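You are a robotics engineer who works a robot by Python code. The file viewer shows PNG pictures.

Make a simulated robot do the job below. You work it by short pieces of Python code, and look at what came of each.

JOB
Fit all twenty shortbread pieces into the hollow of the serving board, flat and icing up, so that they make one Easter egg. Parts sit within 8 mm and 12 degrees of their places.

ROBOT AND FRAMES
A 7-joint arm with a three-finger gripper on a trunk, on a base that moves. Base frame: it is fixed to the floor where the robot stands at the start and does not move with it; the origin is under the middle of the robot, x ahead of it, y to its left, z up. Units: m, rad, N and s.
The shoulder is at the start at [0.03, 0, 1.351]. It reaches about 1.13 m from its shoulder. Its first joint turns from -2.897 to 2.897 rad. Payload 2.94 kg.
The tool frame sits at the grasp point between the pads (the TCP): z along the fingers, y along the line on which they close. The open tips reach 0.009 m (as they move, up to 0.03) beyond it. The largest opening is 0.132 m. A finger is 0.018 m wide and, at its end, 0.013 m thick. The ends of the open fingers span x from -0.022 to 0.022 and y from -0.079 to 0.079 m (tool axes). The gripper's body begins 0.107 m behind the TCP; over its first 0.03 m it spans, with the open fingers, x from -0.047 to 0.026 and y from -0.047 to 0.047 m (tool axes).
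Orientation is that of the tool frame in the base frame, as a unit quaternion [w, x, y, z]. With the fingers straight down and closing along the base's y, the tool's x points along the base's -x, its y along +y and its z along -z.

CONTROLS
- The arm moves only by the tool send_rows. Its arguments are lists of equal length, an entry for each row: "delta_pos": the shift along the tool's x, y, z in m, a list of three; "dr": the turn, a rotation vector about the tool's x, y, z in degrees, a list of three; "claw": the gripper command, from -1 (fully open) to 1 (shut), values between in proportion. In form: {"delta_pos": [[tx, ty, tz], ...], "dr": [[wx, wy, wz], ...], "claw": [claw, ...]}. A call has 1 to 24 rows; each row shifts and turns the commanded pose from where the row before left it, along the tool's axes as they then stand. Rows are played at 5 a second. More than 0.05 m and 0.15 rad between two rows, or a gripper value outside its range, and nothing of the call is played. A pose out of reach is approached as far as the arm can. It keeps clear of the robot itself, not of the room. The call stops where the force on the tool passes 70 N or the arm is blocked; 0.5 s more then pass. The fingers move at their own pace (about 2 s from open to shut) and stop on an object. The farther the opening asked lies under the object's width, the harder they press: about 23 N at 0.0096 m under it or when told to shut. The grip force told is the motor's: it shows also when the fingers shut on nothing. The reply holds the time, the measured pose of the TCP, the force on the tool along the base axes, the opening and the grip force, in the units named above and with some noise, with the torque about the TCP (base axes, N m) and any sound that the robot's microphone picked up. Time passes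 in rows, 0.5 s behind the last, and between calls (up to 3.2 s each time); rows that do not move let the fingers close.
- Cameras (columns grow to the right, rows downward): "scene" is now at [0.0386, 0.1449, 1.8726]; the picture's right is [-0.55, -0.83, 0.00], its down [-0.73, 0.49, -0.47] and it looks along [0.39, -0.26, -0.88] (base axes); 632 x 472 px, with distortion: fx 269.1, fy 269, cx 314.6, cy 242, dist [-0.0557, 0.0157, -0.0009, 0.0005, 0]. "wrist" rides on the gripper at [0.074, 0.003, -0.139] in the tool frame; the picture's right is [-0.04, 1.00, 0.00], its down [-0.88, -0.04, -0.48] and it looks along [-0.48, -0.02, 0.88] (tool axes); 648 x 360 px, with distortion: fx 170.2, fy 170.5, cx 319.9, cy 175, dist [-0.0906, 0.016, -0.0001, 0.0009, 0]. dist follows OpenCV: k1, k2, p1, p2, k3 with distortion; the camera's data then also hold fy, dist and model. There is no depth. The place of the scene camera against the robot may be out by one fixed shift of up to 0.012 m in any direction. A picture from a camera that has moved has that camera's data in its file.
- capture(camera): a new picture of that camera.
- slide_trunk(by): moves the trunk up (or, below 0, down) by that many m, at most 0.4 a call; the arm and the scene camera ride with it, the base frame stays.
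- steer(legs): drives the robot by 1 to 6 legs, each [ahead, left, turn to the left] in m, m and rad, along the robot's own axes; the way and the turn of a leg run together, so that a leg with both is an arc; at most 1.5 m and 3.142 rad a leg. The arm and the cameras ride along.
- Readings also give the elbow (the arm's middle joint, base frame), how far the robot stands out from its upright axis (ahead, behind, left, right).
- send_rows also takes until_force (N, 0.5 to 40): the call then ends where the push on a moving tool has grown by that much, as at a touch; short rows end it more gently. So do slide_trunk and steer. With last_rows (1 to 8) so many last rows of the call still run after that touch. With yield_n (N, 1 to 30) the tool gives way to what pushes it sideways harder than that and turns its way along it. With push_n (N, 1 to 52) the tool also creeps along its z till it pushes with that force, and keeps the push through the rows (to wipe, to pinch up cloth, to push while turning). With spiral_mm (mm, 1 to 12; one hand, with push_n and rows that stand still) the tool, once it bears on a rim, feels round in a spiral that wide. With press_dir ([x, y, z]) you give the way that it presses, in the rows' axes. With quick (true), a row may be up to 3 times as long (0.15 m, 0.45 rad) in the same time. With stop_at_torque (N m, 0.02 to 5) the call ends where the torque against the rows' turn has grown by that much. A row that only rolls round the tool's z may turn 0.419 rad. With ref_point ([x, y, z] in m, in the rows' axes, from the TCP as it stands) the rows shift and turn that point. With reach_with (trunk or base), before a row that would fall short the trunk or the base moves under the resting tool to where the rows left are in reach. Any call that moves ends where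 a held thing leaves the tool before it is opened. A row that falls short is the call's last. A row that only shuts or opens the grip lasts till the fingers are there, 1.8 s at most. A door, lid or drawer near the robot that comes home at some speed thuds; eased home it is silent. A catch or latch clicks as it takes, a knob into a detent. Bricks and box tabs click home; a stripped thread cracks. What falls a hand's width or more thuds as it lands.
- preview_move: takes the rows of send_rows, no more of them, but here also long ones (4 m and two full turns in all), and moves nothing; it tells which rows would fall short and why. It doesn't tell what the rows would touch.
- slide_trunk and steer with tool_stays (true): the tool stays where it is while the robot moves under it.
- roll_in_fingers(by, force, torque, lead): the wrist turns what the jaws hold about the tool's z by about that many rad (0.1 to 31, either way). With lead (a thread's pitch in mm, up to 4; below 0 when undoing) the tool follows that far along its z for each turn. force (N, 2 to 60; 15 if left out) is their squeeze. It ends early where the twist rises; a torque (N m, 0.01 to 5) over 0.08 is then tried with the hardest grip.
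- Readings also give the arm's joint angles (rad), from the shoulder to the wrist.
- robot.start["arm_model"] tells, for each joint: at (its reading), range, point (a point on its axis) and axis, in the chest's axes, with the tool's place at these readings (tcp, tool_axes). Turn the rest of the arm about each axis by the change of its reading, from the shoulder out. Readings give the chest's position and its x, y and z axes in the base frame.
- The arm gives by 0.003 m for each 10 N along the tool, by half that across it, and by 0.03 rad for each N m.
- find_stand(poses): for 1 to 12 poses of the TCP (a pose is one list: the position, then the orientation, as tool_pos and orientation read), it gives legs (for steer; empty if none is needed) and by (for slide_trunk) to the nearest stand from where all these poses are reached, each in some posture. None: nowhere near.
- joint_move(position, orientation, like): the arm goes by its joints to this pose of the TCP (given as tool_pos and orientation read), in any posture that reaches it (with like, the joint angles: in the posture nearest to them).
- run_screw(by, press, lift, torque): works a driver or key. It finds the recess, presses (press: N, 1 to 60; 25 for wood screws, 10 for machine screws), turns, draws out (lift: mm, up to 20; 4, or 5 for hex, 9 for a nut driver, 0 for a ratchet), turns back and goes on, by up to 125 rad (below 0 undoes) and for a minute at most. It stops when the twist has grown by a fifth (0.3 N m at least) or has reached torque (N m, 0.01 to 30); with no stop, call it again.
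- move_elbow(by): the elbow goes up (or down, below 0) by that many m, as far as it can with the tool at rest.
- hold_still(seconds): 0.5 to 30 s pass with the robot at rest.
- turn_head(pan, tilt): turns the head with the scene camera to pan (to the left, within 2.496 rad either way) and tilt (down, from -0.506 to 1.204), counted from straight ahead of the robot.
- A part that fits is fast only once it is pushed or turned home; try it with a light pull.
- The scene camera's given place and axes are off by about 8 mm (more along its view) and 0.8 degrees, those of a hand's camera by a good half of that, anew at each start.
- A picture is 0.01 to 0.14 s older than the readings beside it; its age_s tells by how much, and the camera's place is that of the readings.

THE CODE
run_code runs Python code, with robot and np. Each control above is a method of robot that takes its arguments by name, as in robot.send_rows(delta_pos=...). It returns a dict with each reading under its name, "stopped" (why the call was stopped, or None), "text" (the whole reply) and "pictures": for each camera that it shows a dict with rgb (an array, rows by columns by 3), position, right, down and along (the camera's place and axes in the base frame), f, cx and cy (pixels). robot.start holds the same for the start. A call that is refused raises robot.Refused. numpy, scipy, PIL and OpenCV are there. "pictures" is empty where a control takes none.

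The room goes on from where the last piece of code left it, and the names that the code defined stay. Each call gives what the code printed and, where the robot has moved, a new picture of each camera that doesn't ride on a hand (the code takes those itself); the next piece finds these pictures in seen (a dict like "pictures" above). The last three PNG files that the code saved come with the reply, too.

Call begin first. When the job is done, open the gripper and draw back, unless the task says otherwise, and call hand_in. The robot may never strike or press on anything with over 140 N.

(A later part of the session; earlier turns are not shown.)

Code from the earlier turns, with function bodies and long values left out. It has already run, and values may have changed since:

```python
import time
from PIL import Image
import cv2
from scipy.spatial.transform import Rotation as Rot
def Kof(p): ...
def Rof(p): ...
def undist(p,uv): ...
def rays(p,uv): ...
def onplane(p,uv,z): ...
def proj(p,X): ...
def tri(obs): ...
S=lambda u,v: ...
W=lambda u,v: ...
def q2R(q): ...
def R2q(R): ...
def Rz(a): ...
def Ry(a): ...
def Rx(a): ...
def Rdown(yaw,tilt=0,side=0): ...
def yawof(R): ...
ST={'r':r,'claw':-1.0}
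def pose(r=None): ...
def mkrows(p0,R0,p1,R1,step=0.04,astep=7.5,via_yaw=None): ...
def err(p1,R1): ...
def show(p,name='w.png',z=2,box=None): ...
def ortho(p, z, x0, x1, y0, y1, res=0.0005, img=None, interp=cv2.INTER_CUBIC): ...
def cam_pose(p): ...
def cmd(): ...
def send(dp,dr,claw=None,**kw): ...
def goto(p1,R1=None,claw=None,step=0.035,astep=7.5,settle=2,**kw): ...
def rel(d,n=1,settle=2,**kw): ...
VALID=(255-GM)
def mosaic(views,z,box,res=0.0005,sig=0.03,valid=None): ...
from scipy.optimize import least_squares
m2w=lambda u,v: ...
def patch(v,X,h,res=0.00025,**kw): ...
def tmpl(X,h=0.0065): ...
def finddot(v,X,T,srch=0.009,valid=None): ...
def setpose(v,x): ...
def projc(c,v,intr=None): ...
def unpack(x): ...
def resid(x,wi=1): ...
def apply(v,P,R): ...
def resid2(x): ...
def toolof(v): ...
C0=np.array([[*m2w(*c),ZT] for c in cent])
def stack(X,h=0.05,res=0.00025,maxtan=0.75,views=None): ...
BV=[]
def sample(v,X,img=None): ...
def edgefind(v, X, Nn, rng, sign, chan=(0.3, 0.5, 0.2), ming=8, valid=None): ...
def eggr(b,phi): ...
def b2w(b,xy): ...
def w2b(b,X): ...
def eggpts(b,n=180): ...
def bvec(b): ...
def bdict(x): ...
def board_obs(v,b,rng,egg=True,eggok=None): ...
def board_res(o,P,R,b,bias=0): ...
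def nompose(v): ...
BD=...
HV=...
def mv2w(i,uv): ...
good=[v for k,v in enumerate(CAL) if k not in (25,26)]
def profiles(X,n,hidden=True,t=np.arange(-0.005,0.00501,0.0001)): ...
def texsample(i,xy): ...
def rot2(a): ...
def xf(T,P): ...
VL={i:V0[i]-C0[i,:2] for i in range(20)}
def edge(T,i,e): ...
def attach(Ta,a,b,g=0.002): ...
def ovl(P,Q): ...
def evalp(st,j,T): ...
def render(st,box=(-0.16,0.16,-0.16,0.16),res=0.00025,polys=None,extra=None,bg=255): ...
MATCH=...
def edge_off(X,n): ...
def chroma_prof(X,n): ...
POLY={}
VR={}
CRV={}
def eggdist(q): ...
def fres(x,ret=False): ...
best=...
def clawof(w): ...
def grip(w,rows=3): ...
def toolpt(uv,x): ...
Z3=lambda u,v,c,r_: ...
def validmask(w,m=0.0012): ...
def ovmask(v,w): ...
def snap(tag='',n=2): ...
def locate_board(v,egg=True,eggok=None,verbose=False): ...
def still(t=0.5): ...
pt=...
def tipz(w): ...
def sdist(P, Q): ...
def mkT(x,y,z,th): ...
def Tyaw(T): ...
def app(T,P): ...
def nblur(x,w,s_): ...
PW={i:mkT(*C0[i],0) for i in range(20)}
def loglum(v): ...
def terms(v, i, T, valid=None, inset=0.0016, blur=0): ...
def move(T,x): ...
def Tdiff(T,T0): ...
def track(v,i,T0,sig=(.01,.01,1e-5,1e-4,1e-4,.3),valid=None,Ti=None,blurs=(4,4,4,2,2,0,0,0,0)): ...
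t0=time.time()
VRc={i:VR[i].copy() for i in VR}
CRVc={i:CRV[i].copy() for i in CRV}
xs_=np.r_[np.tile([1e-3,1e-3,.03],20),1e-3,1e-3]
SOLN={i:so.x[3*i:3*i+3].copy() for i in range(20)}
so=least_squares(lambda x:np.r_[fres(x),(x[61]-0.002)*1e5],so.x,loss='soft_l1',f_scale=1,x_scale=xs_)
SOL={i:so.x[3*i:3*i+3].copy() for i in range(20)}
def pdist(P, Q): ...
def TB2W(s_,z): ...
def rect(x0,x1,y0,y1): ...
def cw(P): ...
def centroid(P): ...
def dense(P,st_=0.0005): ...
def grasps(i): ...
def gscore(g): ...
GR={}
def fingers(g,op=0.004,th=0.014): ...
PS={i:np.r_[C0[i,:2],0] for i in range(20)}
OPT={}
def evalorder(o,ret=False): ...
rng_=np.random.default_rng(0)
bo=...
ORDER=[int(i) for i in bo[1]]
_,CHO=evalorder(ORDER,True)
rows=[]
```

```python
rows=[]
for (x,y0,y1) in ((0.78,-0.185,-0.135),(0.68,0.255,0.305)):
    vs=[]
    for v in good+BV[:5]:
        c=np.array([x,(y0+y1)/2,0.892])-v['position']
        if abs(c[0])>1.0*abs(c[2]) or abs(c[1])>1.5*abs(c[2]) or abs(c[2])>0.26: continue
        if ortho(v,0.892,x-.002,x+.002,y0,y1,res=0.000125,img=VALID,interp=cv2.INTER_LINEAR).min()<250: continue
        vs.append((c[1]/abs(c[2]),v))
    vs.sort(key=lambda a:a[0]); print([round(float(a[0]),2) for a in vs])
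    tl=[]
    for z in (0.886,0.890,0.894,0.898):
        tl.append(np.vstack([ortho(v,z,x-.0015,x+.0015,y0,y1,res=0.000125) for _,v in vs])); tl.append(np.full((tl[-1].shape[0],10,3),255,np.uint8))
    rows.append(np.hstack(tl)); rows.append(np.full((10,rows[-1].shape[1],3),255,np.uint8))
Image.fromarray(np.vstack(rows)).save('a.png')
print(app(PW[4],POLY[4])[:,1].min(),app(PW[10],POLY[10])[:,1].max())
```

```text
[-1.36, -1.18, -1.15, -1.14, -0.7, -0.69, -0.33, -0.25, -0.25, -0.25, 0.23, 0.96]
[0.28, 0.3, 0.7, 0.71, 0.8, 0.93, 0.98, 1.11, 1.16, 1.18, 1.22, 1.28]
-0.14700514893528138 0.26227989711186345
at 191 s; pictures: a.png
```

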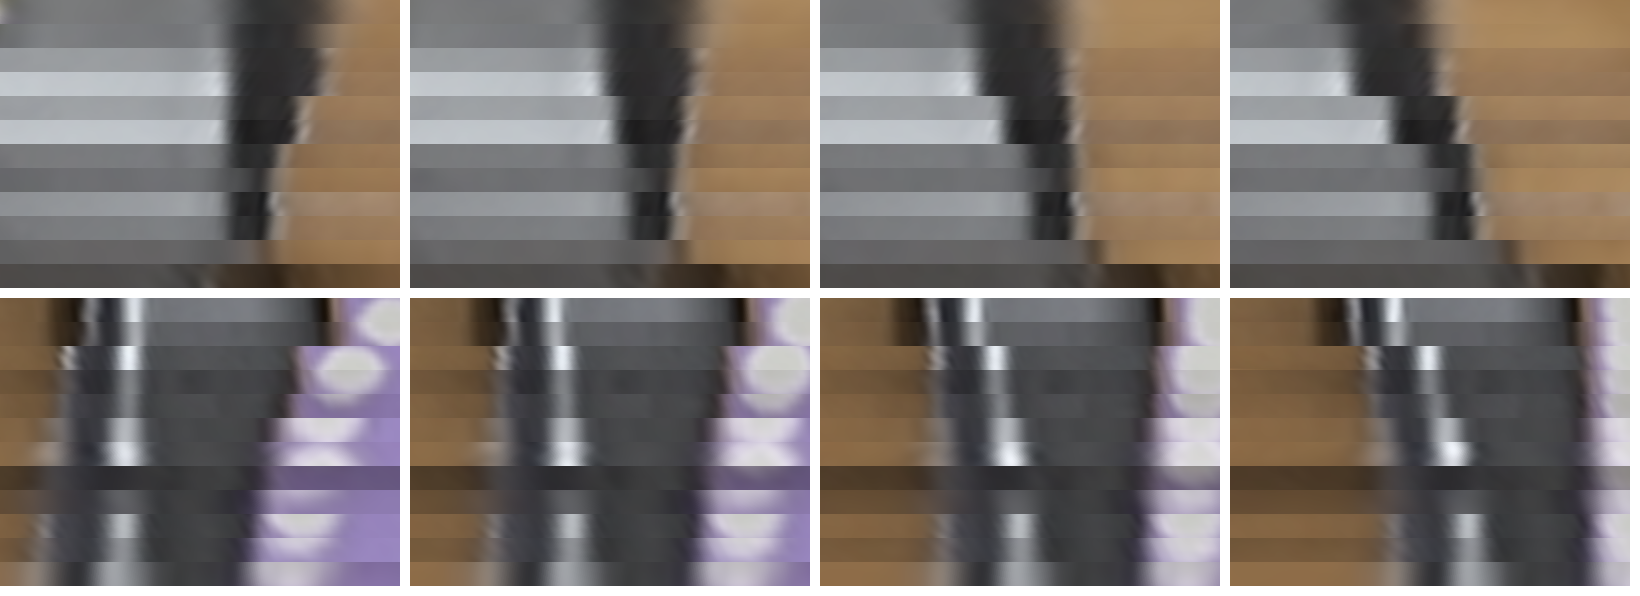

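```python
OPT={}
for i in range(20):
    OPT[i]=[]
    for g in GR[i]:
        Ft=[xf(PS[i],F) for F in fingers(g,0.005)]; Fb=[xf(SOL[i],F) for F in fingers(g,0.003)]
        allp=np.concatenate(Ft)
        if allp[:,1].max()>0.288 or allp[:,1].min()<-0.168 or allp[:,0].max()>0.895 or allp[:,0].min()<0.513: continue
        g['tb']=frozenset(j for j in range(20) if j!=i and np.linalg.norm(C0[i]-C0[j])<0.13 and min(pdist(F,xf(PS[j],POLY[j])) for F in Ft)<0.002)
        g['bb']=frozenset(j for j in range(20) if j!=i and np.linalg.norm(SOL[i][:2]-SOL[j][:2])<0.11 and min(pdist(F,xf(SOL[j],POLY[j])) for F in Fb)<0.001)
        g['sc']=gscore(g); OPT[i].append(g)
    b_={}
    for g in OPT[i]:
        k=(g['tb'],g['bb'])
        if k not in b_ or b_[k]['sc']<g['sc']: b_[k]=g
    OPT[i]=list(b_.values())
print({i:len(OPT[i]) for i in OPT})
bo=None
for rep in range(8):
    o=list(rng_.permutation(20)); sc=evalorder(o)
    for it in range(12000):
        o2=o[:]; a=o2.pop(rng_.integers(20)); o2.insert(rng_.integers(20),a); s2=evalorder(o2)
        if s2>sc or rng_.random()<np.exp((s2-sc)/(1.5*(1-it/12000)+0.02)): o,sc=o2,s2
    if bo is None or sc>bo[0]: bo=(sc,o)
ORDER=[int(i) for i in bo[1]]; _,CHO=evalorder(ORDER,True); print(bo[0])
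for i in ORDER:
    g,dr_=CHO[i]; print(i,'direct' if dr_ else 'DROP',g['e'],'c' if g['curved'] else '',round(g['sc'],1),'w%.0f m%.0f s%.0f c%.0f'%(g['w']*1e3,g['marg']*1e3,g['slope'],g['com']*1e3),set(g['tb']),set(g['bb']),'yaw pick %.0f place %.0f'%(np.degrees(g['G'][2]),(np.degrees(g['G'][2]+SOL[i][2]+BD['th'])+180)%360-180))
```

```text
{0: 10, 1: 8, 2: 5, 3: 4, 4: 1, 5: 6, 6: 2, 7: 8, 8: 3, 9: 2, 10: 1, 11: 13, 12: 4, 13: 8, 14: 13, 15: 9, 16: 2, 17: 4, 18: 3, 19: 7}
330.0544519218781
3 direct 0 c 14.9 w44 m12 s0 c2 set() {1, 2} yaw pick -73 place -16
8 direct 3  10.1 w45 m12 s7 c-6 set() {13, 6, 7} yaw pick 77 place -148
2 direct 1  12.8 w43 m17 s0 c-7 set() {1, 15, 14, 7} yaw pick -131 place -82
10 direct 2 c 11.4 w45 m10 s0 c5 set() {1, 9} yaw pick 158 place -43
1 DROP 4  14.8 w43 m16 s2 c-0 set() {2, 3, 9, 10, 15} yaw pick 15 place 98
7 direct 3  15.6 w43 m19 s0 c-0 set() {4, 13, 14} yaw pick 109 place -9
4 DROP 4  9.2 w40 m11 s5 c9 set() {2, 7} yaw pick -15 place 171
5 direct 3  15.6 w39 m14 s0 c-0 set() {0, 17, 11, 19} yaw pick -3 place -15
11 direct 0  13.7 w50 m14 s0 c-3 set() {0, 17, 19, 13, 15} yaw pick -57 place 76
6 direct 0 c 12.0 w43 m9 s0 c1 set() {0, 13} yaw pick -74 place 92
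0 direct 2  14.3 w36 m16 s2 c-1 set() {17, 13} yaw pick 118 place 158
15 direct 3  13.9 w42 m14 s3 c-0 set() {18, 12, 14} yaw pick 119 place -126
12 direct 3  14.7 w46 m18 s0 c2 set() {18, 19} yaw pick -6 place 90
17 DROP 3  13.7 w57 m14 s0 c-0 set() {0, 11, 5, 6} yaw pick 52 place -115
16 direct 0 c 12.6 w40 m12 s0 c-7 set() {9, 18} yaw pick -120 place -139
14 DROP 0  12.5 w41 m11 s4 c-0 set() {0, 2, 11, 13, 15} yaw pick -73 place 153
9 DROP 3  12.6 w42 m12 s0 c-4 set() {16, 1, 10, 18} yaw pick 27 place -173
18 DROP 3  15.1 w42 m15 s0 c-0 set() {16, 9, 12, 15} yaw pick 82 place -76
19 DROP 4  14.4 w38 m12 s1 c2 set() {12, 5, 15} yaw pick -36 place -90
13 DROP 2  14.9 w44 m12 s0 c-0 set() {0, 6, 7, 8, 14} yaw pick 135 place -42
at 191 s; pictures: none, as the robot has not moved
```

```python
SH=np.array([0.122,-0.080])
def yaw_for(psi,xy,marg=7):
    j1=-np.degrees(np.arctan2(xy[1]-SH[1],xy[0]-SH[0]))
    y=(psi+j1+180)%360-180
    return y-j1 if abs(y)<172-marg else None
for i in range(20):
    b_={}
    for g in GR[i]:
        if 'sc' not in g: continue
        if yaw_for(np.degrees(g['G'][2]),C0[i,:2]) is None or yaw_for(np.degrees(g['G'][2]+SOL[i][2]+BD['th']),b2w(BD,SOL[i][:2])) is None: continue
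        k=(g['tb'],g['bb'])
        if k not in b_ or b_[k]['sc']<g['sc']: b_[k]=g
    OPT[i]=list(b_.values())
print({i:len(OPT[i]) for i in OPT})
bo=None
for rep in range(8):
    o=list(rng_.permutation(20)); sc=evalorder(o)
    for it in range(12000):
        o2=o[:]; a=o2.pop(rng_.integers(20)); o2.insert(rng_.integers(20),a); s2=evalorder(o2)
        if s2>sc or rng_.random()<np.exp((s2-sc)/(1.5*(1-it/12000)+0.02)): o,sc=o2,s2
    if bo is None or sc>bo[0]: bo=(sc,o)
ORDER=[int(i) for i in bo[1]]; _,CHO=evalorder(ORDER,True); print(bo[0])
for i in ORDER:
    g,dr_=CHO[i]; print(i,'direct' if dr_ else 'DROP',g['e'],'c' if g['curved'] else '',round(g['sc'],1),'w%.0f m%.0f s%.0f c%.0f'%(g['w']*1e3,g['marg']*1e3,g['slope'],g['com']*1e3),set(g['bb']),'yaw pick %.0f place %.0f'%(yaw_for(np.degrees(g['G'][2]),C0[i,:2]),yaw_for(np.degrees(g['G'][2]+SOL[i][2]+BD['th']),b2w(BD,SOL[i][:2]))))
TH=0.0125
WHERE={i:'tray' for i in range(20)}; HELD={}
def hullmask(v,T,i,mask,grow=1,depth=None):
    P=app(T,POLY[i]); P=np.r_[P,P-T[:3,2]*(depth or TH)]; c=(P-v['position'])@Rof(v)
    if c[:,2].min()<0.03 or (np.hypot(c[:,0],c[:,1])/c[:,2]).max()>2.6: return
    h=(cv2.convexHull(proj(v,P).astype(np.float32))*16).astype(np.int32); cv2.fillConvexPoly(mask,h,0,shift=4); cv2.polylines(mask,[h],True,0,2*grow+1,shift=4)
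def toolT(v):
    p_,R_=toolof(v); T=np.eye(4); T[:3,:3]=R_; T[:3,3]=p_; return T
def skew(a): return np.array([[0,-a[2],a[1]],[a[2],0,-a[0]],[-a[1],a[0],0]])
def locate(v,loose=(),verbose=False,free={}):
    P0_,R0_=nompose(v); apply(v,P0_,R0_); base=v.setdefault('valid0',v['valid']).copy()
    if HELD: hullmask(v,toolT(v)@HELD['T'],HELD['i'],base,2)
    onb=v['position'][1]<-0.2 or toolT(v)[1,3]<-0.22
    ids=[i for i in range(20) if WHERE[i]!='hand' and (i in loose or np.hypot(*(PW[i][:2,3]-v['position'][:2]))<1.15*(v['position'][2]-PW[i][2,3]))]
    Ts={i:PW[i].copy() for i in ids}; x=np.zeros(6); info={}
    for it,bl in enumerate((5,4,2,0,0,0)):
        n=6+6*len(ids); H=np.zeros((n,n)); b=np.zeros(n); Lp=np.diag(1/np.r_[[.0008]*3,[.0013]*3]**2); H[:6,:6]+=Lp; b[:6]-=Lp@x
        if it in (0,2,4) and v['position'][1]<-0.05:
            bm=base.copy()
            for j in range(20):
                if WHERE[j]=='board': hullmask(v,Ts.get(j,PW[j]),j,bm,1)
            v['valid']=bm; o=board_obs(v,BD,0.004 if it==0 else 0.002)
            if not onb and len(o):
                d=np.c_[o[:,1:],np.ones(len(o))]@Rof(v).T; o=o[np.hypot(d[:,0],d[:,1])<-1.4*d[:,2]]
        elif it==0: o=np.zeros((0,3))
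        if len(o):
            f=lambda z:board_res(o,v['position']+z[:3],Rot.from_rotvec(z[3:]).as_matrix()@Rof(v),BD)
            r0=f(np.zeros(6)); J=np.stack([(f(np.eye(6)[k]*1e-5)-r0)/1e-5 for k in range(6)],1); w=1/(1+(r0/(1.0 if it<2 else 0.3))**2)/0.4**2
            H[:6,:6]+=(J*w[:,None]).T@J; b[:6]-=(J*w[:,None]).T@r0
        v['valid']=base
        for k,i in enumerate(ids):
            sl=slice(6+6*k,12+6*k)
            sg=free.get(i,(.005,.005,5e-5,1e-3,1e-3,.2) if i in loose else ((1e-4,1e-4,5e-5,1e-3,1e-3,.004) if WHERE[i]=='tray' else (5e-4,5e-4,1e-4,2e-3,2e-3,.02)))
            Lp=np.diag(1/np.array(sg)**2); H[sl,sl]+=Lp; b[sl]-=Lp@Tdiff(Ts[i],PW[i])
            tm=terms(v,i,Ts[i],blur=bl)
            if tm is None: info.pop(i,None); continue
            info[i]=tm[2:]
            if it>3 and tm[2]<0.6: continue
            A=np.zeros((6,n)); A[:3,:3]=-np.eye(3); A[:3,3:6]=skew(Ts[i][:3,3]-v['position']); A[3:,3:6]=-np.eye(3); A[:,sl]=np.eye(6)
            H+=A.T@tm[0]@A; b+=A.T@tm[1]
        dx=np.linalg.solve(H,b); x=x+dx[:6]; apply(v,P0_+x[:3],Rot.from_rotvec(x[3:]).as_matrix()@R0_)
        for k,i in enumerate(ids): Ts[i]=move(Ts[i],dx[6+6*k:12+6*k])
    sd=np.sqrt(np.diag(np.linalg.inv(H))); v['Ts']={i:Ts[i] for i in info}; v['info']=info; v['sd']=sd[:6]; v['psd']={i:sd[6+6*k:12+6*k] for k,i in enumerate(ids)}; v['nb']=len(o)
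    if verbose: print('   loc nb',len(o),'x',(x*1000).round(1),'sd',(sd[:6]*1000).round(2),{i:(round(a[0],2),round(float(a[1]),1)) for i,a in info.items()})
    return v
def planar(T,z=None): return mkT(T[0,3],T[1,3],T[2,3] if z is None else z,Tyaw(T))
def grasp_target(i,g,ztip_rel,w):
    T=PW[i]; p_=app(T,g['G'][:2]); psi=yaw_for(np.degrees(Tyaw(T)+g['G'][2]),p_[:2],2)
    return np.r_[p_[:2],T[2,3]+ztip_rel+tipz(w)],psi
def nudge(dp,drv,settle=3,**kw):   # world shift and world rotation vector (rad) about the TCP
    p0,R0=cmd(); n=max(1,int(np.ceil(np.linalg.norm(dp)/0.004)),int(np.ceil(np.linalg.norm(drv)/0.05)))
    a,b=mkrows(p0,R0,p0+dp,Rot.from_rotvec(drv).as_matrix()@R0,np.linalg.norm(dp)/n+1e-7,np.degrees(np.linalg.norm(drv))/n+1e-4)
    return send(a+[[0,0,0]]*settle,b+[[0,0,0]]*settle,**kw)
def toolerr(v,p1,R1):
    pt,Rt=toolof(v); return p1-pt,Rot.from_matrix(R1@Rt.T).as_rotvec()
i=ORDER[0]; g=CHO[i][0]
goto([0.64,-0.36,0.98],0,claw=clawof(g['w']+0.010))
pt,psi=grasp_target(i,g,0.03,g['w']+0.01); goto(pt+[0,0,0.02],psi); goto(pt,psi,settle=4)
t0=time.time(); v=locate(snap('pre'),loose=[i],verbose=True); print(time.time()-t0,Tdiff(v['Ts'][i],PW[i])*1000,toolerr(v,pt,Rdown(psi)))
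show(v,'a.png')
```

```text
{0: 5, 1: 7, 2: 5, 3: 4, 4: 0, 5: 6, 6: 2, 7: 7, 8: 3, 9: 2, 10: 1, 11: 8, 12: 4, 13: 6, 14: 11, 15: 9, 16: 2, 17: 4, 18: 3, 19: 7}
263.9930363071366
16 direct 0 c 12.6 w40 m12 s0 c-7 {9, 18} yaw pick -120 place -139
17 direct 3  13.7 w57 m14 s0 c-0 {0, 11, 5, 6} yaw pick 52 place -115
3 direct 0 c 14.9 w44 m12 s0 c2 {1, 2} yaw pick -73 place -16
2 direct 1  12.8 w43 m17 s0 c-7 {1, 15, 14, 7} yaw pick -131 place -82
8 direct 3  10.1 w45 m12 s7 c-6 {13, 6, 7} yaw pick 77 place -148
5 direct 1 c 12.1 w39 m10 s0 c-3 {11} yaw pick 177 place -195
11 direct 0  13.0 w50 m14 s0 c-5 {0, 19, 13, 15} yaw pick -57 place 76
6 direct 0 c 12.0 w43 m9 s0 c1 {0, 13} yaw pick -74 place 92
10 direct 2 c 11.4 w45 m10 s0 c5 {1, 9} yaw pick 158 place -43
15 direct 3  13.9 w42 m14 s3 c-0 {18, 12, 14} yaw pick 119 place -126
1 DROP 4  14.8 w43 m16 s2 c-0 {2, 3, 9, 10, 15} yaw pick 15 place 98
12 direct 3  14.7 w46 m18 s0 c2 {18, 19} yaw pick -6 place 90
0 DROP 0  14.7 w36 m12 s2 c-0 {17, 11, 13, 6} yaw pick -61 place -20
18 DROP 3  15.1 w42 m15 s0 c-0 {16, 9, 12, 15} yaw pick 82 place -76
19 DROP 4  14.4 w38 m12 s1 c2 {12, 5, 15} yaw pick -36 place -90
9 DROP 3  12.6 w42 m12 s0 c-4 {16, 1, 10, 18} yaw pick 27 place -173
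7 direct 3  15.6 w43 m19 s0 c-0 {4, 13, 14} yaw pick 109 place -9
14 DROP 4  9.2 w44 m7 s2 c-1 {2, 7, 11, 13, 15} yaw pick 16 place -119
13 DROP 2  14.9 w44 m12 s0 c-0 {0, 6, 7, 8, 14} yaw pick 135 place -42
Traceback (most recent call last):
  File "code36", line 25, in <module>
    g,dr_=CHO[i]; print(i,'direct' if dr_ else 'DROP',g['e'],'c' if g['curved'] else '',round(g['sc'],1),'w%.0f m%.0f s%.0f c%.0f'%(g['w']*1e3,g['marg']*1e3,g['slope'],g['com']*1e3),set(g['bb']),'yaw pick %.0f place %.0f'%(yaw_for(np.degrees(g['G'][2]),C0[i,:2]),yaw_for(np.degrees(g['G'][2]+SOL[i][2]+BD['th']),b2w(BD,SOL[i][:2]))))
                                                      ~^^^^^
TypeError: 'NoneType' object is not subscriptable
at 191 s; pictures: none, as the robot has not moved
```

```python
for g in GR[4]:
    if 'sc' in g:
        T=TB2W(SOL[4],0.907); p_=app(T,g['G'][:2]); y=yaw_for(np.degrees(Tyaw(T)+g['G'][2]),p_[:2],0); print(g['e'],round(g['sc'],1),g['slope'],g['com'],p_,y,y-np.degrees(np.arctan2(p_[1]-SH[1],p_[0]-SH[0])))
        gl=g
p0,R0=cmd(); dp,dr=mkrows(p0,R0,p_+[0,0,0.024],Rdown(y-2),0.035,7.5,y-2-ST['yaw']); dp2,dr2=mkrows(p0,R0,p_+[0,0,0.024],Rdown(y-2),0.2,20,y-2-ST['yaw'])
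print(robot.preview_move(delta_pos=dp2,dr=dr2,claw=[0]*len(dp2))['text'])
for i in range(20):
    b_={}; mg=3 if i==4 else 7
    for g in GR[i]:
        if 'sc' not in g: continue
        if yaw_for(np.degrees(g['G'][2]),C0[i,:2],mg) is None or yaw_for(np.degrees(g['G'][2]+SOL[i][2]+BD['th']),b2w(BD,SOL[i][:2]),mg) is None: continue
        k=(g['tb'],g['bb'])
        if k not in b_ or b_[k]['sc']<g['sc']: b_[k]=g
    OPT[i]=list(b_.values())
bo=None
for rep in range(8):
    o=list(rng_.permutation(20)); sc=evalorder(o)
    for it in range(12000):
        o2=o[:]; a=o2.pop(rng_.integers(20)); o2.insert(rng_.integers(20),a); s2=evalorder(o2)
        if s2>sc or rng_.random()<np.exp((s2-sc)/(1.5*(1-it/12000)+0.02)): o,sc=o2,s2
    if bo is None or sc>bo[0]: bo=(sc,o)
ORDER=[int(i) for i in bo[1]]; _,CHO=evalorder(ORDER,True); print(bo[0])
for i in ORDER:
    g,dr_=CHO[i]; print(i,'direct' if dr_ else 'DROP',g['e'],'c' if g['curved'] else '',round(g['sc'],1),'w%.0f m%.0f s%.0f c%.0f'%(g['w']*1e3,g['marg']*1e3,g['slope'],g['com']*1e3),set(g['bb']),'yaw pick %.0f place %.0f'%(yaw_for(np.degrees(g['G'][2]),C0[i,:2],0),yaw_for(np.degrees(g['G'][2]+SOL[i][2]+BD['th']),b2w(BD,SOL[i][:2]),0)))
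```

```text
4 9.2 5.329233747275609 0.008999999999999998 [ 0.6428 -0.2829  0.907 ] -188.79082477277166 -167.50911766199573
every row is in reach
324.0864163098505
17 direct 3  13.7 w57 m14 s0 c-0 {0, 11, 5, 6} yaw pick 52 place -115
3 direct 0 c 14.9 w44 m12 s0 c2 {1, 2} yaw pick -73 place -16
10 direct 2 c 11.4 w45 m10 s0 c5 {1, 9} yaw pick 158 place -43
2 direct 1  12.8 w43 m17 s0 c-7 {1, 15, 14, 7} yaw pick -131 place -82
16 direct 0 c 12.6 w40 m12 s0 c-7 {9, 18} yaw pick -120 place -139
8 direct 3  10.1 w45 m12 s7 c-6 {13, 6, 7} yaw pick 77 place -148
7 direct 3  15.6 w43 m19 s0 c-0 {4, 13, 14} yaw pick 109 place -9
5 direct 1 c 12.1 w39 m10 s0 c-3 {11} yaw pick 177 place -195
6 direct 0 c 12.0 w43 m9 s0 c1 {0, 13} yaw pick -74 place 92
9 DROP 3  12.6 w42 m12 s0 c-4 {16, 1, 10, 18} yaw pick 27 place -173
11 direct 0  13.0 w50 m14 s0 c-5 {0, 19, 13, 15} yaw pick -57 place 76
13 DROP 2  14.9 w44 m12 s0 c-0 {0, 6, 7, 8, 14} yaw pick 135 place -42
15 direct 3  13.9 w42 m14 s3 c-0 {18, 12, 14} yaw pick 119 place -126
12 direct 3  14.7 w46 m18 s0 c2 {18, 19} yaw pick -6 place 90
4 DROP 4  9.2 w40 m11 s5 c9 {2, 7} yaw pick -15 place -189
18 DROP 3  15.1 w42 m15 s0 c-0 {16, 9, 12, 15} yaw pick 82 place -76
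19 DROP 4  14.4 w38 m12 s1 c2 {12, 5, 15} yaw pick -36 place -90
0 DROP 0  14.7 w36 m12 s2 c-0 {17, 11, 13, 6} yaw pick -61 place -20
1 DROP 4  14.8 w43 m16 s2 c-0 {2, 3, 9, 10, 15} yaw pick 15 place 98
14 DROP 4  9.2 w44 m7 s2 c-1 {2, 7, 11, 13, 15} yaw pick 16 place -119
at 191 s; pictures: scene
```

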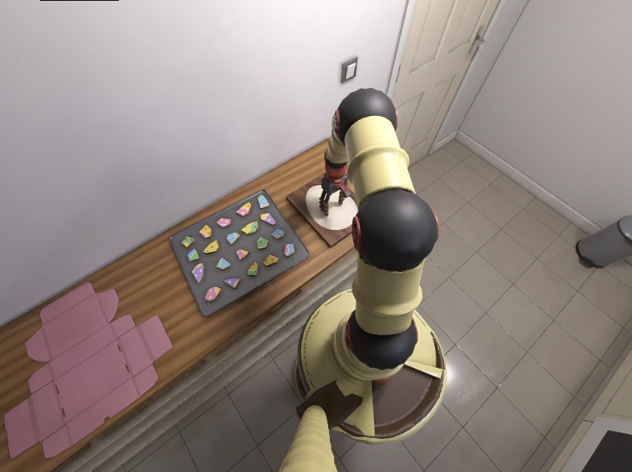

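```python
TH=0.0125
WHERE={i:'tray' for i in range(20)}; HELD={}
def hullmask(v,T,i,mask,grow=1,depth=None):
    P=app(T,POLY[i]); P=np.r_[P,P-T[:3,2]*(depth or TH)]; c=(P-v['position'])@Rof(v)
    if c[:,2].min()<0.03 or (np.hypot(c[:,0],c[:,1])/c[:,2]).max()>2.6: return
    h=(cv2.convexHull(proj(v,P).astype(np.float32))*16).astype(np.int32); cv2.fillConvexPoly(mask,h,0,shift=4); cv2.polylines(mask,[h],True,0,2*grow+1,shift=4)
def toolT(v):
    p_,R_=toolof(v); T=np.eye(4); T[:3,:3]=R_; T[:3,3]=p_; return T
def skew(a): return np.array([[0,-a[2],a[1]],[a[2],0,-a[0]],[-a[1],a[0],0]])
def locate(v,loose=(),verbose=False,free={}):
    P0_,R0_=nompose(v); apply(v,P0_,R0_); base=v.setdefault('valid0',v['valid']).copy()
    if HELD: hullmask(v,toolT(v)@HELD['T'],HELD['i'],base,2)
    onb=v['position'][1]<-0.2 or toolT(v)[1,3]<-0.22
    ids=[i for i in range(20) if WHERE[i]!='hand' and (i in loose or np.hypot(*(PW[i][:2,3]-v['position'][:2]))<1.15*(v['position'][2]-PW[i][2,3]))]
    Ts={i:PW[i].copy() for i in ids}; x=np.zeros(6); info={}; o=np.zeros((0,3))
    for it,bl in enumerate((5,4,2,0,0,0)):
        n=6+6*len(ids); H=np.zeros((n,n)); b=np.zeros(n); Lp=np.diag(1/np.r_[[.0008]*3,[.0013]*3]**2); H[:6,:6]+=Lp; b[:6]-=Lp@x
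        if it in (0,2,4) and v['position'][1]<-0.05:
            bm=base.copy()
            for j in range(20):
                if WHERE[j]=='board': hullmask(v,Ts.get(j,PW[j]),j,bm,1)
            v['valid']=bm; o=board_obs(v,BD,0.004 if it==0 else 0.002)
            if not onb and len(o):
                d=np.c_[o[:,1:],np.ones(len(o))]@Rof(v).T; o=o[np.hypot(d[:,0],d[:,1])<-1.4*d[:,2]]
        if len(o):
            f=lambda z:board_res(o,v['position']+z[:3],Rot.from_rotvec(z[3:]).as_matrix()@Rof(v),BD)
            r0=f(np.zeros(6)); J=np.stack([(f(np.eye(6)[k]*1e-5)-r0)/1e-5 for k in range(6)],1); w=1/(1+(r0/(1.0 if it<2 else 0.3))**2)/0.4**2
            H[:6,:6]+=(J*w[:,None]).T@J; b[:6]-=(J*w[:,None]).T@r0
        v['valid']=base
        for k,i in enumerate(ids):
            sl=slice(6+6*k,12+6*k)
            sg=free.get(i,(.005,.005,5e-5,1e-3,1e-3,.2) if i in loose else ((1e-4,1e-4,5e-5,1e-3,1e-3,.004) if WHERE[i]=='tray' else (5e-4,5e-4,1e-4,2e-3,2e-3,.02)))
            Lp=np.diag(1/np.array(sg)**2); H[sl,sl]+=Lp; b[sl]-=Lp@Tdiff(Ts[i],PW[i])
            tm=terms(v,i,Ts[i],blur=bl)
            if tm is None: info.pop(i,None); continue
            info[i]=tm[2:]
            if it>3 and tm[2]<0.6: continue
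            A=np.zeros((6,n)); A[:3,:3]=-np.eye(3); A[:3,3:6]=skew(Ts[i][:3,3]-v['position']); A[3:,3:6]=-np.eye(3); A[:,sl]=np.eye(6)
            H+=A.T@tm[0]@A; b+=A.T@tm[1]
        dx=np.linalg.solve(H,b); x=x+dx[:6]; apply(v,P0_+x[:3],Rot.from_rotvec(x[3:]).as_matrix()@R0_)
        for k,i in enumerate(ids): Ts[i]=move(Ts[i],dx[6+6*k:12+6*k])
    sd=np.sqrt(np.diag(np.linalg.inv(H))); v['Ts']={i:Ts[i] for i in info}; v['info']=info; v['sd']=sd[:6]; v['psd']={i:sd[6+6*k:12+6*k] for k,i in enumerate(ids)}; v['nb']=len(o); v['x']=x
    if verbose: print('   loc nb',len(o),'x',(x*1000).round(1),'sd',(sd[:6]*1000).round(2),{i:(round(a[0],2),round(float(a[1]),1)) for i,a in info.items()})
    return v
def planar(T,z=None): return mkT(T[0,3],T[1,3],T[2,3] if z is None else z,Tyaw(T))
def grasp_target(i,g,ztip_rel,w):
    T=PW[i]; p_=app(T,g['G'][:2]); psi=yaw_for(np.degrees(Tyaw(T)+g['G'][2]),p_[:2],1)
    return np.r_[p_[:2],T[2,3]+ztip_rel+tipz(w)],psi
def nudge(dp,drv,settle=3,step=0.004,**kw):   # world shift and world rotation vector (rad) about the TCP
    p0,R0=cmd(); n=max(1,int(np.ceil(np.linalg.norm(dp)/step)),int(np.ceil(np.linalg.norm(drv)/0.05)))
    a,b=mkrows(p0,R0,p0+dp,Rot.from_rotvec(drv).as_matrix()@R0,np.linalg.norm(dp)/n+1e-7,np.degrees(np.linalg.norm(drv))/n+1e-4)
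    return send(a+[[0,0,0]]*settle,b+[[0,0,0]]*settle,**kw)
def toolerr(v,p1,R1):
    pt,Rt=toolof(v); return p1-pt,Rot.from_matrix(R1@Rt.T).as_rotvec()
i=ORDER[0]; g=CHO[i][0]
goto([0.64,-0.36,0.98],0,claw=clawof(g['w']+0.010))
pt,psi=grasp_target(i,g,0.03,g['w']+0.01); goto(pt+[0,0,0.02],psi); goto(pt,psi,settle=4)
t0=time.time(); v=locate(snap('pre'),loose=[i],verbose=True); print(time.time()-t0,Tdiff(v['Ts'][i],PW[i])*1000,toolerr(v,pt,Rdown(psi)))
show(v,'a.png')
```

```text
loc nb 0 x [ 0.3 -0.4  0.9  0.2 -0.5  0.6] sd [0.17 0.21 0.16 0.72 0.82 0.54] {8: (0.92, 1.0), 11: (0.8, 1.0), 13: (0.97, 1.0), 14: (0.95, 1.0), 17: (0.97, 1.0), 18: (0.99, 1.0), 19: (0.98, 0.9)}
2.6694717407226562 [ 0.0533 -0.1183  0.0001  0.0081  0.0232 -1.5704] (array([-0.0012, -0.0012,  0.0011]), array([-0.0003, -0.0021, -0.004 ]))
at 197 s; pictures: scene, a.png
```

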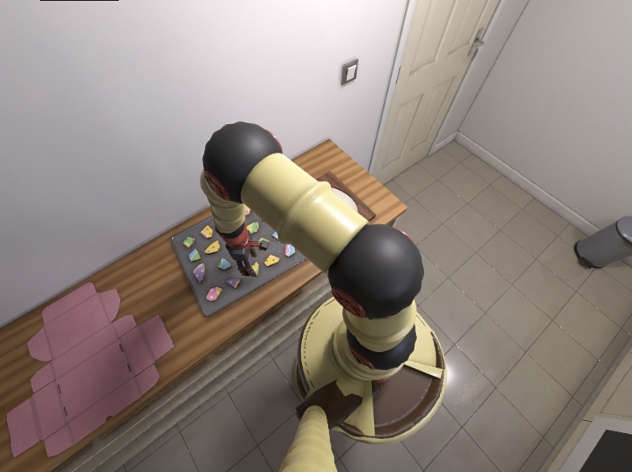

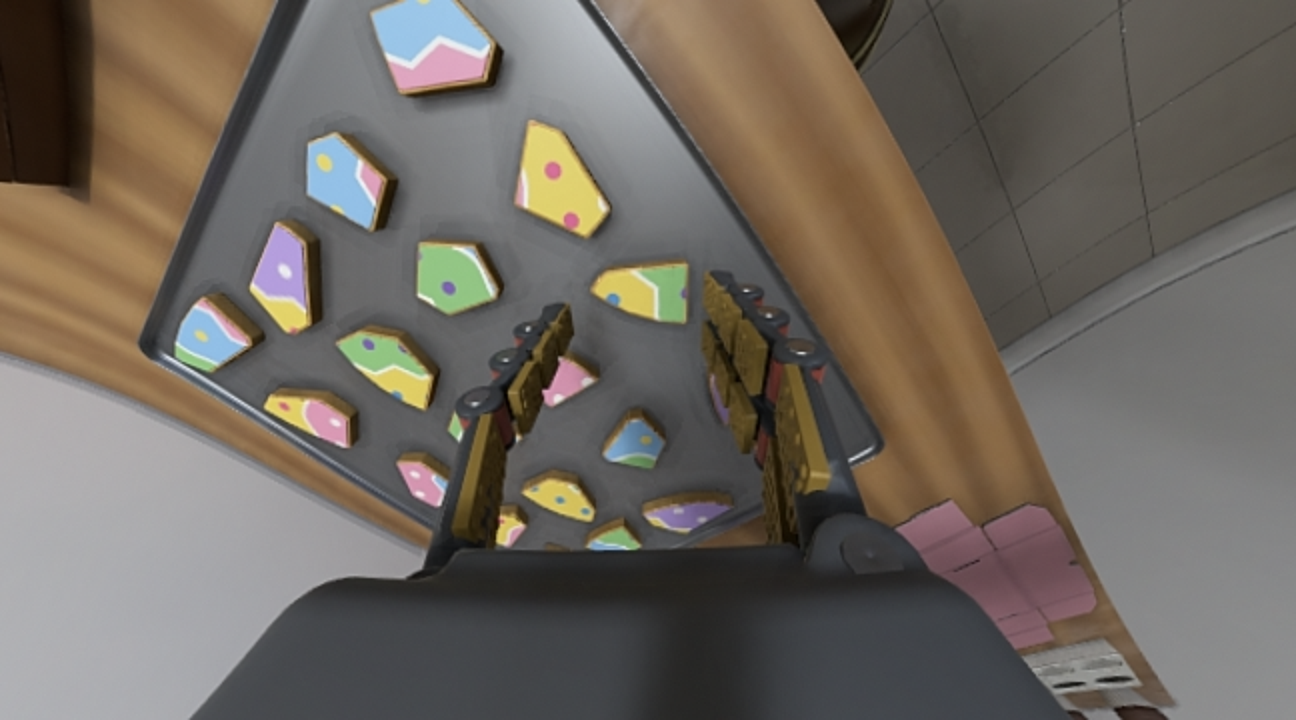

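```python
def servo_tool(p1,psi,i,tol=0.0007,ztol=0.0005,n=5,gain=0.8,tag='servo',quiet=False):
    R1=Rdown(psi)
    for k in range(n):
        v=locate(snap(tag,1),loose=[i] if i is not None else []); dp,dr_=toolerr(v,p1,R1)
        if not quiet: print('   servo',(dp*1000).round(2),np.degrees(dr_).round(2),'sdz %.2f'%(v['sd'][2]*1e3),ST['r']['contact_force'])
        if np.linalg.norm(dp[:2])<tol and abs(dp[2])<ztol and np.linalg.norm(dr_)<0.009: break
        if k<n-1: nudge(dp*gain,dr_*gain)
    return v,dp,dr_
DEPTH=0.0055
p1,psi=grasp_target(i,g,0.003,g['w']+0.010); dp,dr_=toolerr(v,p1,Rdown(psi)); nudge(dp,dr_,step=0.008)
v,dp,dr_=servo_tool(p1,psi,i,tol=0.001,ztol=0.001)
p2,psi=grasp_target(i,g,-DEPTH,g['w']); dp,dr_=toolerr(v,p2,Rdown(psi)); r=nudge(dp,dr_*0,step=0.003,until_force=5)
v,dp,dr_=servo_tool(p2,psi,i,tol=0.001)
show(v,'a.png',z=4,box=(200,60,450,220))
for w in (g['w']+0.002,g['w']-0.004):
    r=grip(w,2); r=still(0.6); print(w,r['grip_width'],r['gripper_force'],r['contact_force'])
v=locate(snap('closed'),loose=[i],verbose=True); print(Tdiff(v['Ts'][i],PW[i])*1000,toolerr(v,p2,Rdown(psi)))
show(v,'b.png',z=4,box=(200,60,450,220))
```

```text
servo [ 0.89 -0.08 -0.9 ] [-0.37  0.05  0.26] sdz 0.16 [-0.5, -0.8, 0.8]
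   servo [0.31 0.22 0.36] [-0.32  0.01  0.27] sdz 0.20 [0.2, 0.4, 0.0]
0.0594742048696696 0.0597 0.0 [-0.4, 0.2, 0.0]
0.0534742048696696 0.0587 10.3 [0.4, 0.6, 0.2]
   loc nb 0 x [-0.6 -0.  -0.1  0.5 -0.6 -0.7] sd [0.19 0.21 0.2  1.05 1.03 0.8 ] {13: (0.98, 1.0), 14: (0.93, 1.0), 17: (0.96, 1.0), 18: (0.99, 1.0), 19: (0.97, 0.7)}
[ 0.6189 -0.0118 -0.0013  0.0332 -0.0214  2.1545] (array([0.0003, 0.0001, 0.0006]), array([-0.0016, -0.004 ,  0.0042]))
at 203 s; pictures: scene, a.png, b.png
```

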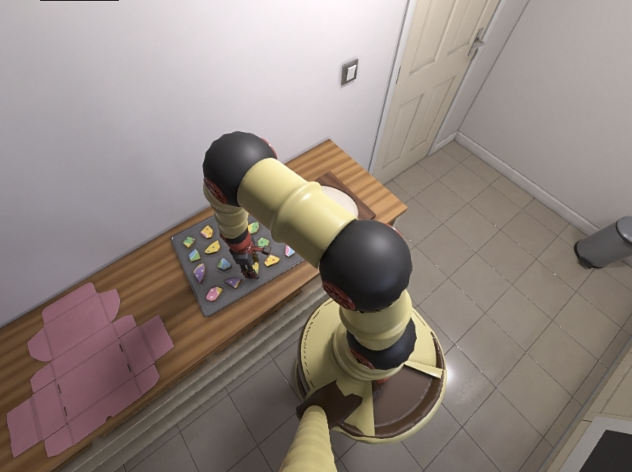

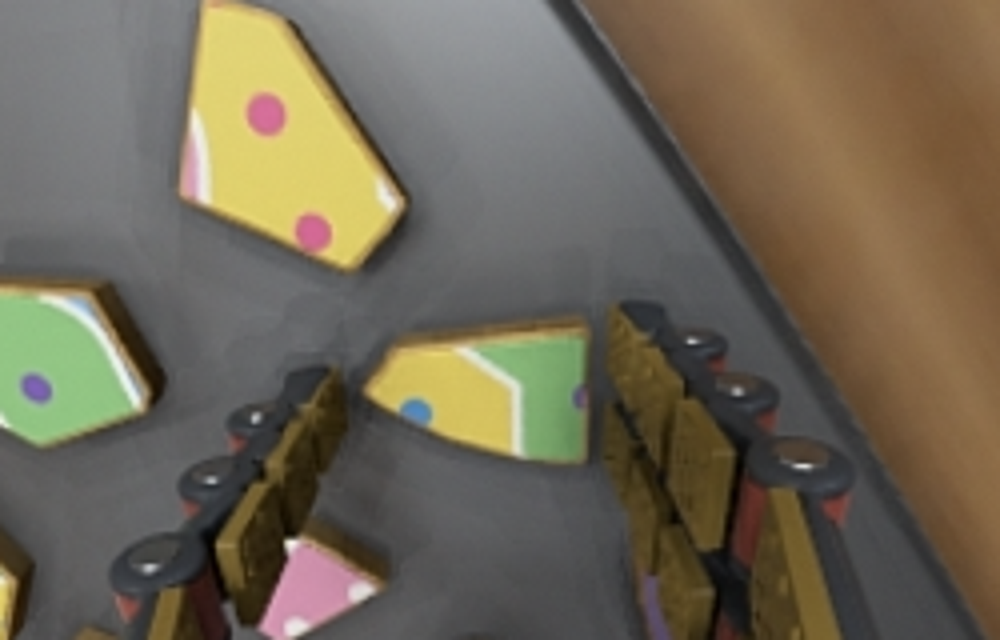

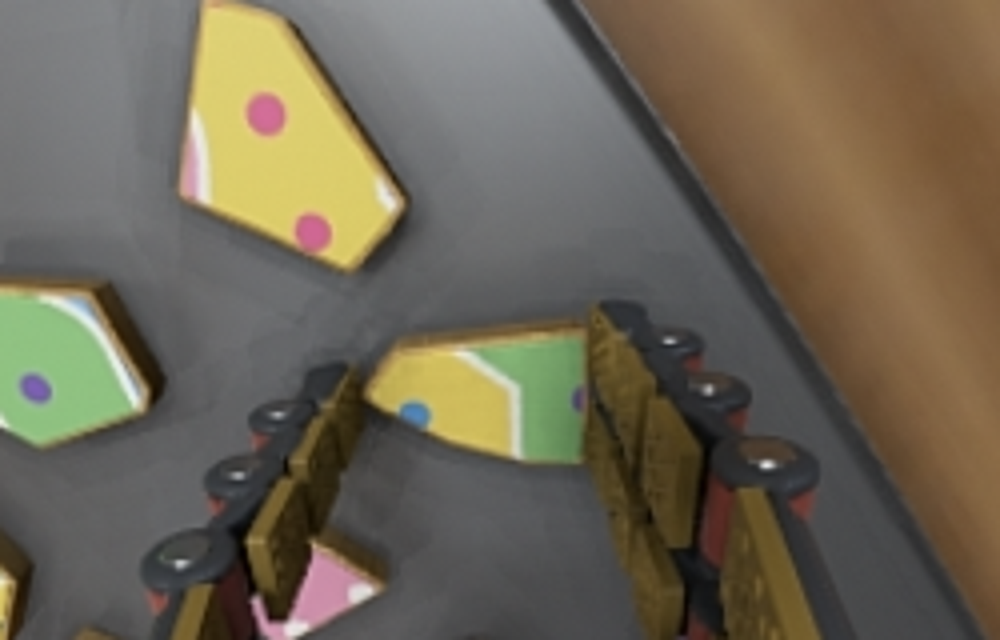

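```python
def held_track(v,sig=(.002,.002,.0003,.01,.01,.05),T0=None):
    Tt=toolT(v); o=track(v,HELD['i'],Tt@(HELD['T0'] if T0 is None else T0),sig=sig,valid=v.get('valid0',v['valid']),Ti=Tt@HELD['T'],blurs=(3,1.5,0,0,0))
    if o is None: return None
    return np.linalg.inv(Tt)@o[0],o[1],o[2],o[3]
def hdesc(T,T0):
    d=Tdiff(T,T0); return 'dxyz %s rot %s'%((d[:3]*1000).round(2),np.degrees(d[3:]).round(2))
Th=np.linalg.inv(toolT(v))@v['Ts'][i]; HELD.update(i=i,T=Th,T0=Th.copy(),g=g,w=ST['r']['grip_width']); WHERE[i]='hand'
print('depth',(tipz(HELD['w'])-Th[2,3])*1000)
nudge(np.array([0,0,0.012]),np.zeros(3),step=0.003,settle=0); r=nudge(np.array([0,0,0.03]),np.zeros(3),step=0.01); print(r['grip_width'],r['gripper_force'])
v=snap('lift',3); o=held_track(v); print(hdesc(o[0],Th),o[1:]); o=held_track(v,sig=(.002,.002,.003,.1,.1,.05)); print(hdesc(o[0],Th),o[1:])
def place_pose(Tp,Th):
    Tt=Tp@np.linalg.inv(Th); psi=yaw_for(yawof(Tt[:3,:3]),Tt[:2,3],0); return Tt[:3,3],psi,Tt[:3,:3]
Tp=TB2W(SOL[i],BD['zf']+TH+0.03); pt,psi,Rt=place_pose(Tp,Th); print(pt,psi)
goto(np.r_[pt[:2],pt[2]+0.01],psi,step=0.025,astep=6,settle=0); r=goto(pt,psi,step=0.01,settle=4); print(r['grip_width'],r['gripper_force'],r['joint angles'])
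v=locate(snap('over',3),verbose=True); o=held_track(v); print(hdesc(o[0],Th),o[1:]); o=held_track(v,sig=(.002,.002,.003,.1,.1,.05)); print(hdesc(o[0],Th),o[1:])
def overlay(v,name='a.png',z=3,box=(120,0,540,270),targets=()):
    im=cv2.resize(v['rgb'],None,fx=z,fy=z,interpolation=cv2.INTER_CUBIC)
    def dr(X,c):
        cc=(X-v['position'])@Rof(v)
        if cc[:,2].min()>0.03 and (np.hypot(cc[:,0],cc[:,1])/cc[:,2]).max()<2.4: cv2.polylines(im,[(((proj(v,X)+.5)*z-.5)*16).astype(np.int32)],True,c,1,cv2.LINE_AA,shift=4)
    for j in targets: dr(app(TB2W(SOL[j],BD['zf']+TH),POLY[j]),(255,0,0))
    if HELD: dr(app(toolT(v)@HELD['T'],POLY[HELD['i']]),(0,255,255))
    Image.fromarray(im[box[1]*z:box[3]*z,box[0]*z:box[2]*z]).save(name)
overlay(v,targets=[i])
```

```text
depth 5.961407710636381
0.0587 10.3
dxyz [ 0.07 -0.03  0.04] rot [ 0.04 -0.18 -0.19] (0.9558653235435486, np.float64(0.9853649143077219), array([0.0001, 0.0001, 0.0003, 0.0089, 0.008 , 0.0051]))
dxyz [-0.11 -0.05  0.61] rot [ 0.11 -1.11 -0.26] (0.9563226699829102, np.float64(0.9872905834777586), array([0.0002, 0.0003, 0.0007, 0.0204, 0.0165, 0.0088]))
[ 0.566  -0.4198  0.9592] -115.40940676975804
0.0587 10.7 [0.651, 0.443, 0.846, 1.354, 0.009, 0.494, 1.349]
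   loc nb 204 x [ 0.6 -0.4 -0.9  0.1 -0.  -0.3] sd [0.26 0.28 0.13 1.06 0.89 0.7 ] {}
dxyz [-0.17  0.08 -0.05] rot [ 0.19 -0.38  0.17] (0.878123939037323, np.float64(0.9840169458886964), array([0.0001, 0.0002, 0.0003, 0.0095, 0.0092, 0.0073]))
dxyz [-0.23  0.02  0.54] rot [ 0.18 -4.26 -0.06] (0.8726987838745117, np.float64(0.984787213556711), array([0.0002, 0.0005, 0.0011, 0.0353, 0.0311, 0.0151]))
at 214 s; pictures: scene, a.png
```

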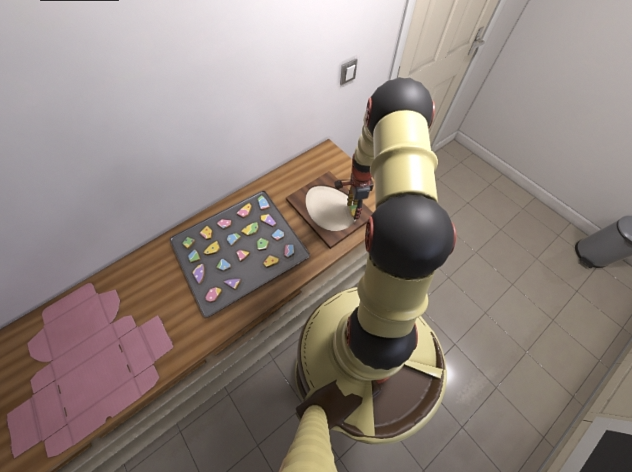

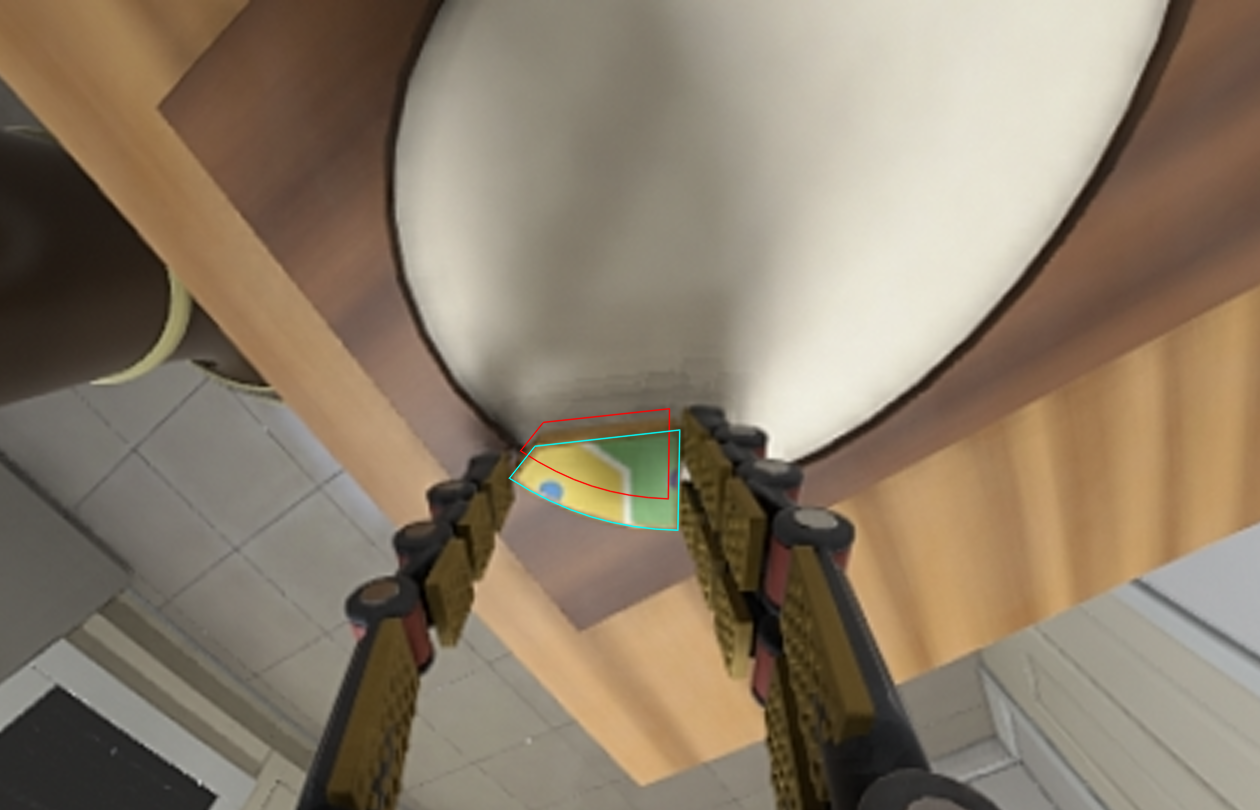

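```python
TGT={i:SOL[i].copy() for i in SOL}
def piece_state(tag='place',n=1):
    v=locate(snap(tag,n)); o=held_track(v,sig=(.002,.002,.0002,.005,.005,.05))
    if o is None or o[1]<0.6: raise RuntimeError('held piece not seen: %s'%(o and o[1:],))
    HELD['T']=o[0]; v['ncc']=o[1]; return v,toolT(v)@o[0]
def piece_err(Tc,Tt,i):
    d=app(Tt,POLY[i])-app(Tc,POLY[i]); return np.linalg.norm(d[:,:2],axis=1).max(),Tt[2,3]-Tc[2,3]
def correct(v,Tc,Tt,gain=1.0,zgain=None,**kw):
    T0=toolT(v); T1=Tt@np.linalg.inv(Tc)@T0; d=Tdiff(T1,T0); dp=d[:3]*gain
    if zgain is not None: dp[2]=d[2]*zgain
    return nudge(dp,d[3:]*gain,**kw)
def servo_piece(h,tol=0.0006,ztol=0.0012,n=7,state=None,fz0=0):
    i=HELD['i']; Tt=TB2W(TGT[i],BD['zf']+TH+h)
    if state is not None:
        r=correct(*state,Tt,0.8,1.0,step=0.003 if h<0.012 else 0.006,until_force=3)
    for k in range(n):
        v,Tc=piece_state(); e,ez=piece_err(Tc,Tt,i); d=Tdiff(Tt,Tc); F=np.array(ST['r']['contact_force'])
        print('   h%.1f err %.2f'%(h*1e3,e*1e3),(d[:3]*1000).round(2),np.degrees(d[3:]).round(2),'F',F,'ncc %.2f'%v['ncc'],'w %.1f'%(ST['r']['grip_width']*1e3))
        if F[2]>2.5 or ST['r']['stopped']: return v,Tc,'force'
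        if e<tol and abs(ez)<ztol: return v,Tc,'ok'
        if k<n-1: correct(v,Tc,Tt,0.75,0.75 if abs(ez)>ztol/2 else 0)
    return v,Tc,'loose'
v,Tc=piece_state()
v,Tc,s_=servo_piece(0.009,state=(v,Tc)); print(s_)
if s_!='force': v,Tc,s_=servo_piece(0.004,state=(v,Tc)); print(s_)
if s_!='force': v,Tc,s_=servo_piece(0.0015,ztol=0.0008,state=(v,Tc)); print(s_)
overlay(v,targets=[i])
```

```text
h9.0 err 0.66 [ 0.53 -0.12  0.59] [-0.17 -0.26  0.22] F [0.2 1.2 0.1] ncc 0.88 w 58.7
   h9.0 err 0.53 [0.21 0.41 0.62] [-0.18 -0.28  0.19] F [-0.7 -0.6  0.3] ncc 0.88 w 58.7
ok
   h4.0 err 0.71 [ 0.13 -0.63 -0.21] [ 0.07 -0.   -0.17] F [-0.1  0.8  0.1] ncc 0.88 w 58.7
   h4.0 err 0.29 [-0.11 -0.14 -0.22] [ 0.06  0.01 -0.24] F [-0.9  0.2 -0.9] ncc 0.88 w 58.7
ok
STOPPED: stopped in row 3: the force on the tool changed by as much as was asked; the commanded pose now lies on the row's line, as far along as the tool got
   h1.5 err 1.37 [-0.83  0.95 -0.63] [-0.02 -0.08  0.35] F [-0.2  0.1  1. ] ncc 0.88 w 58.7
force
at 221 s; pictures: scene, a.png
```

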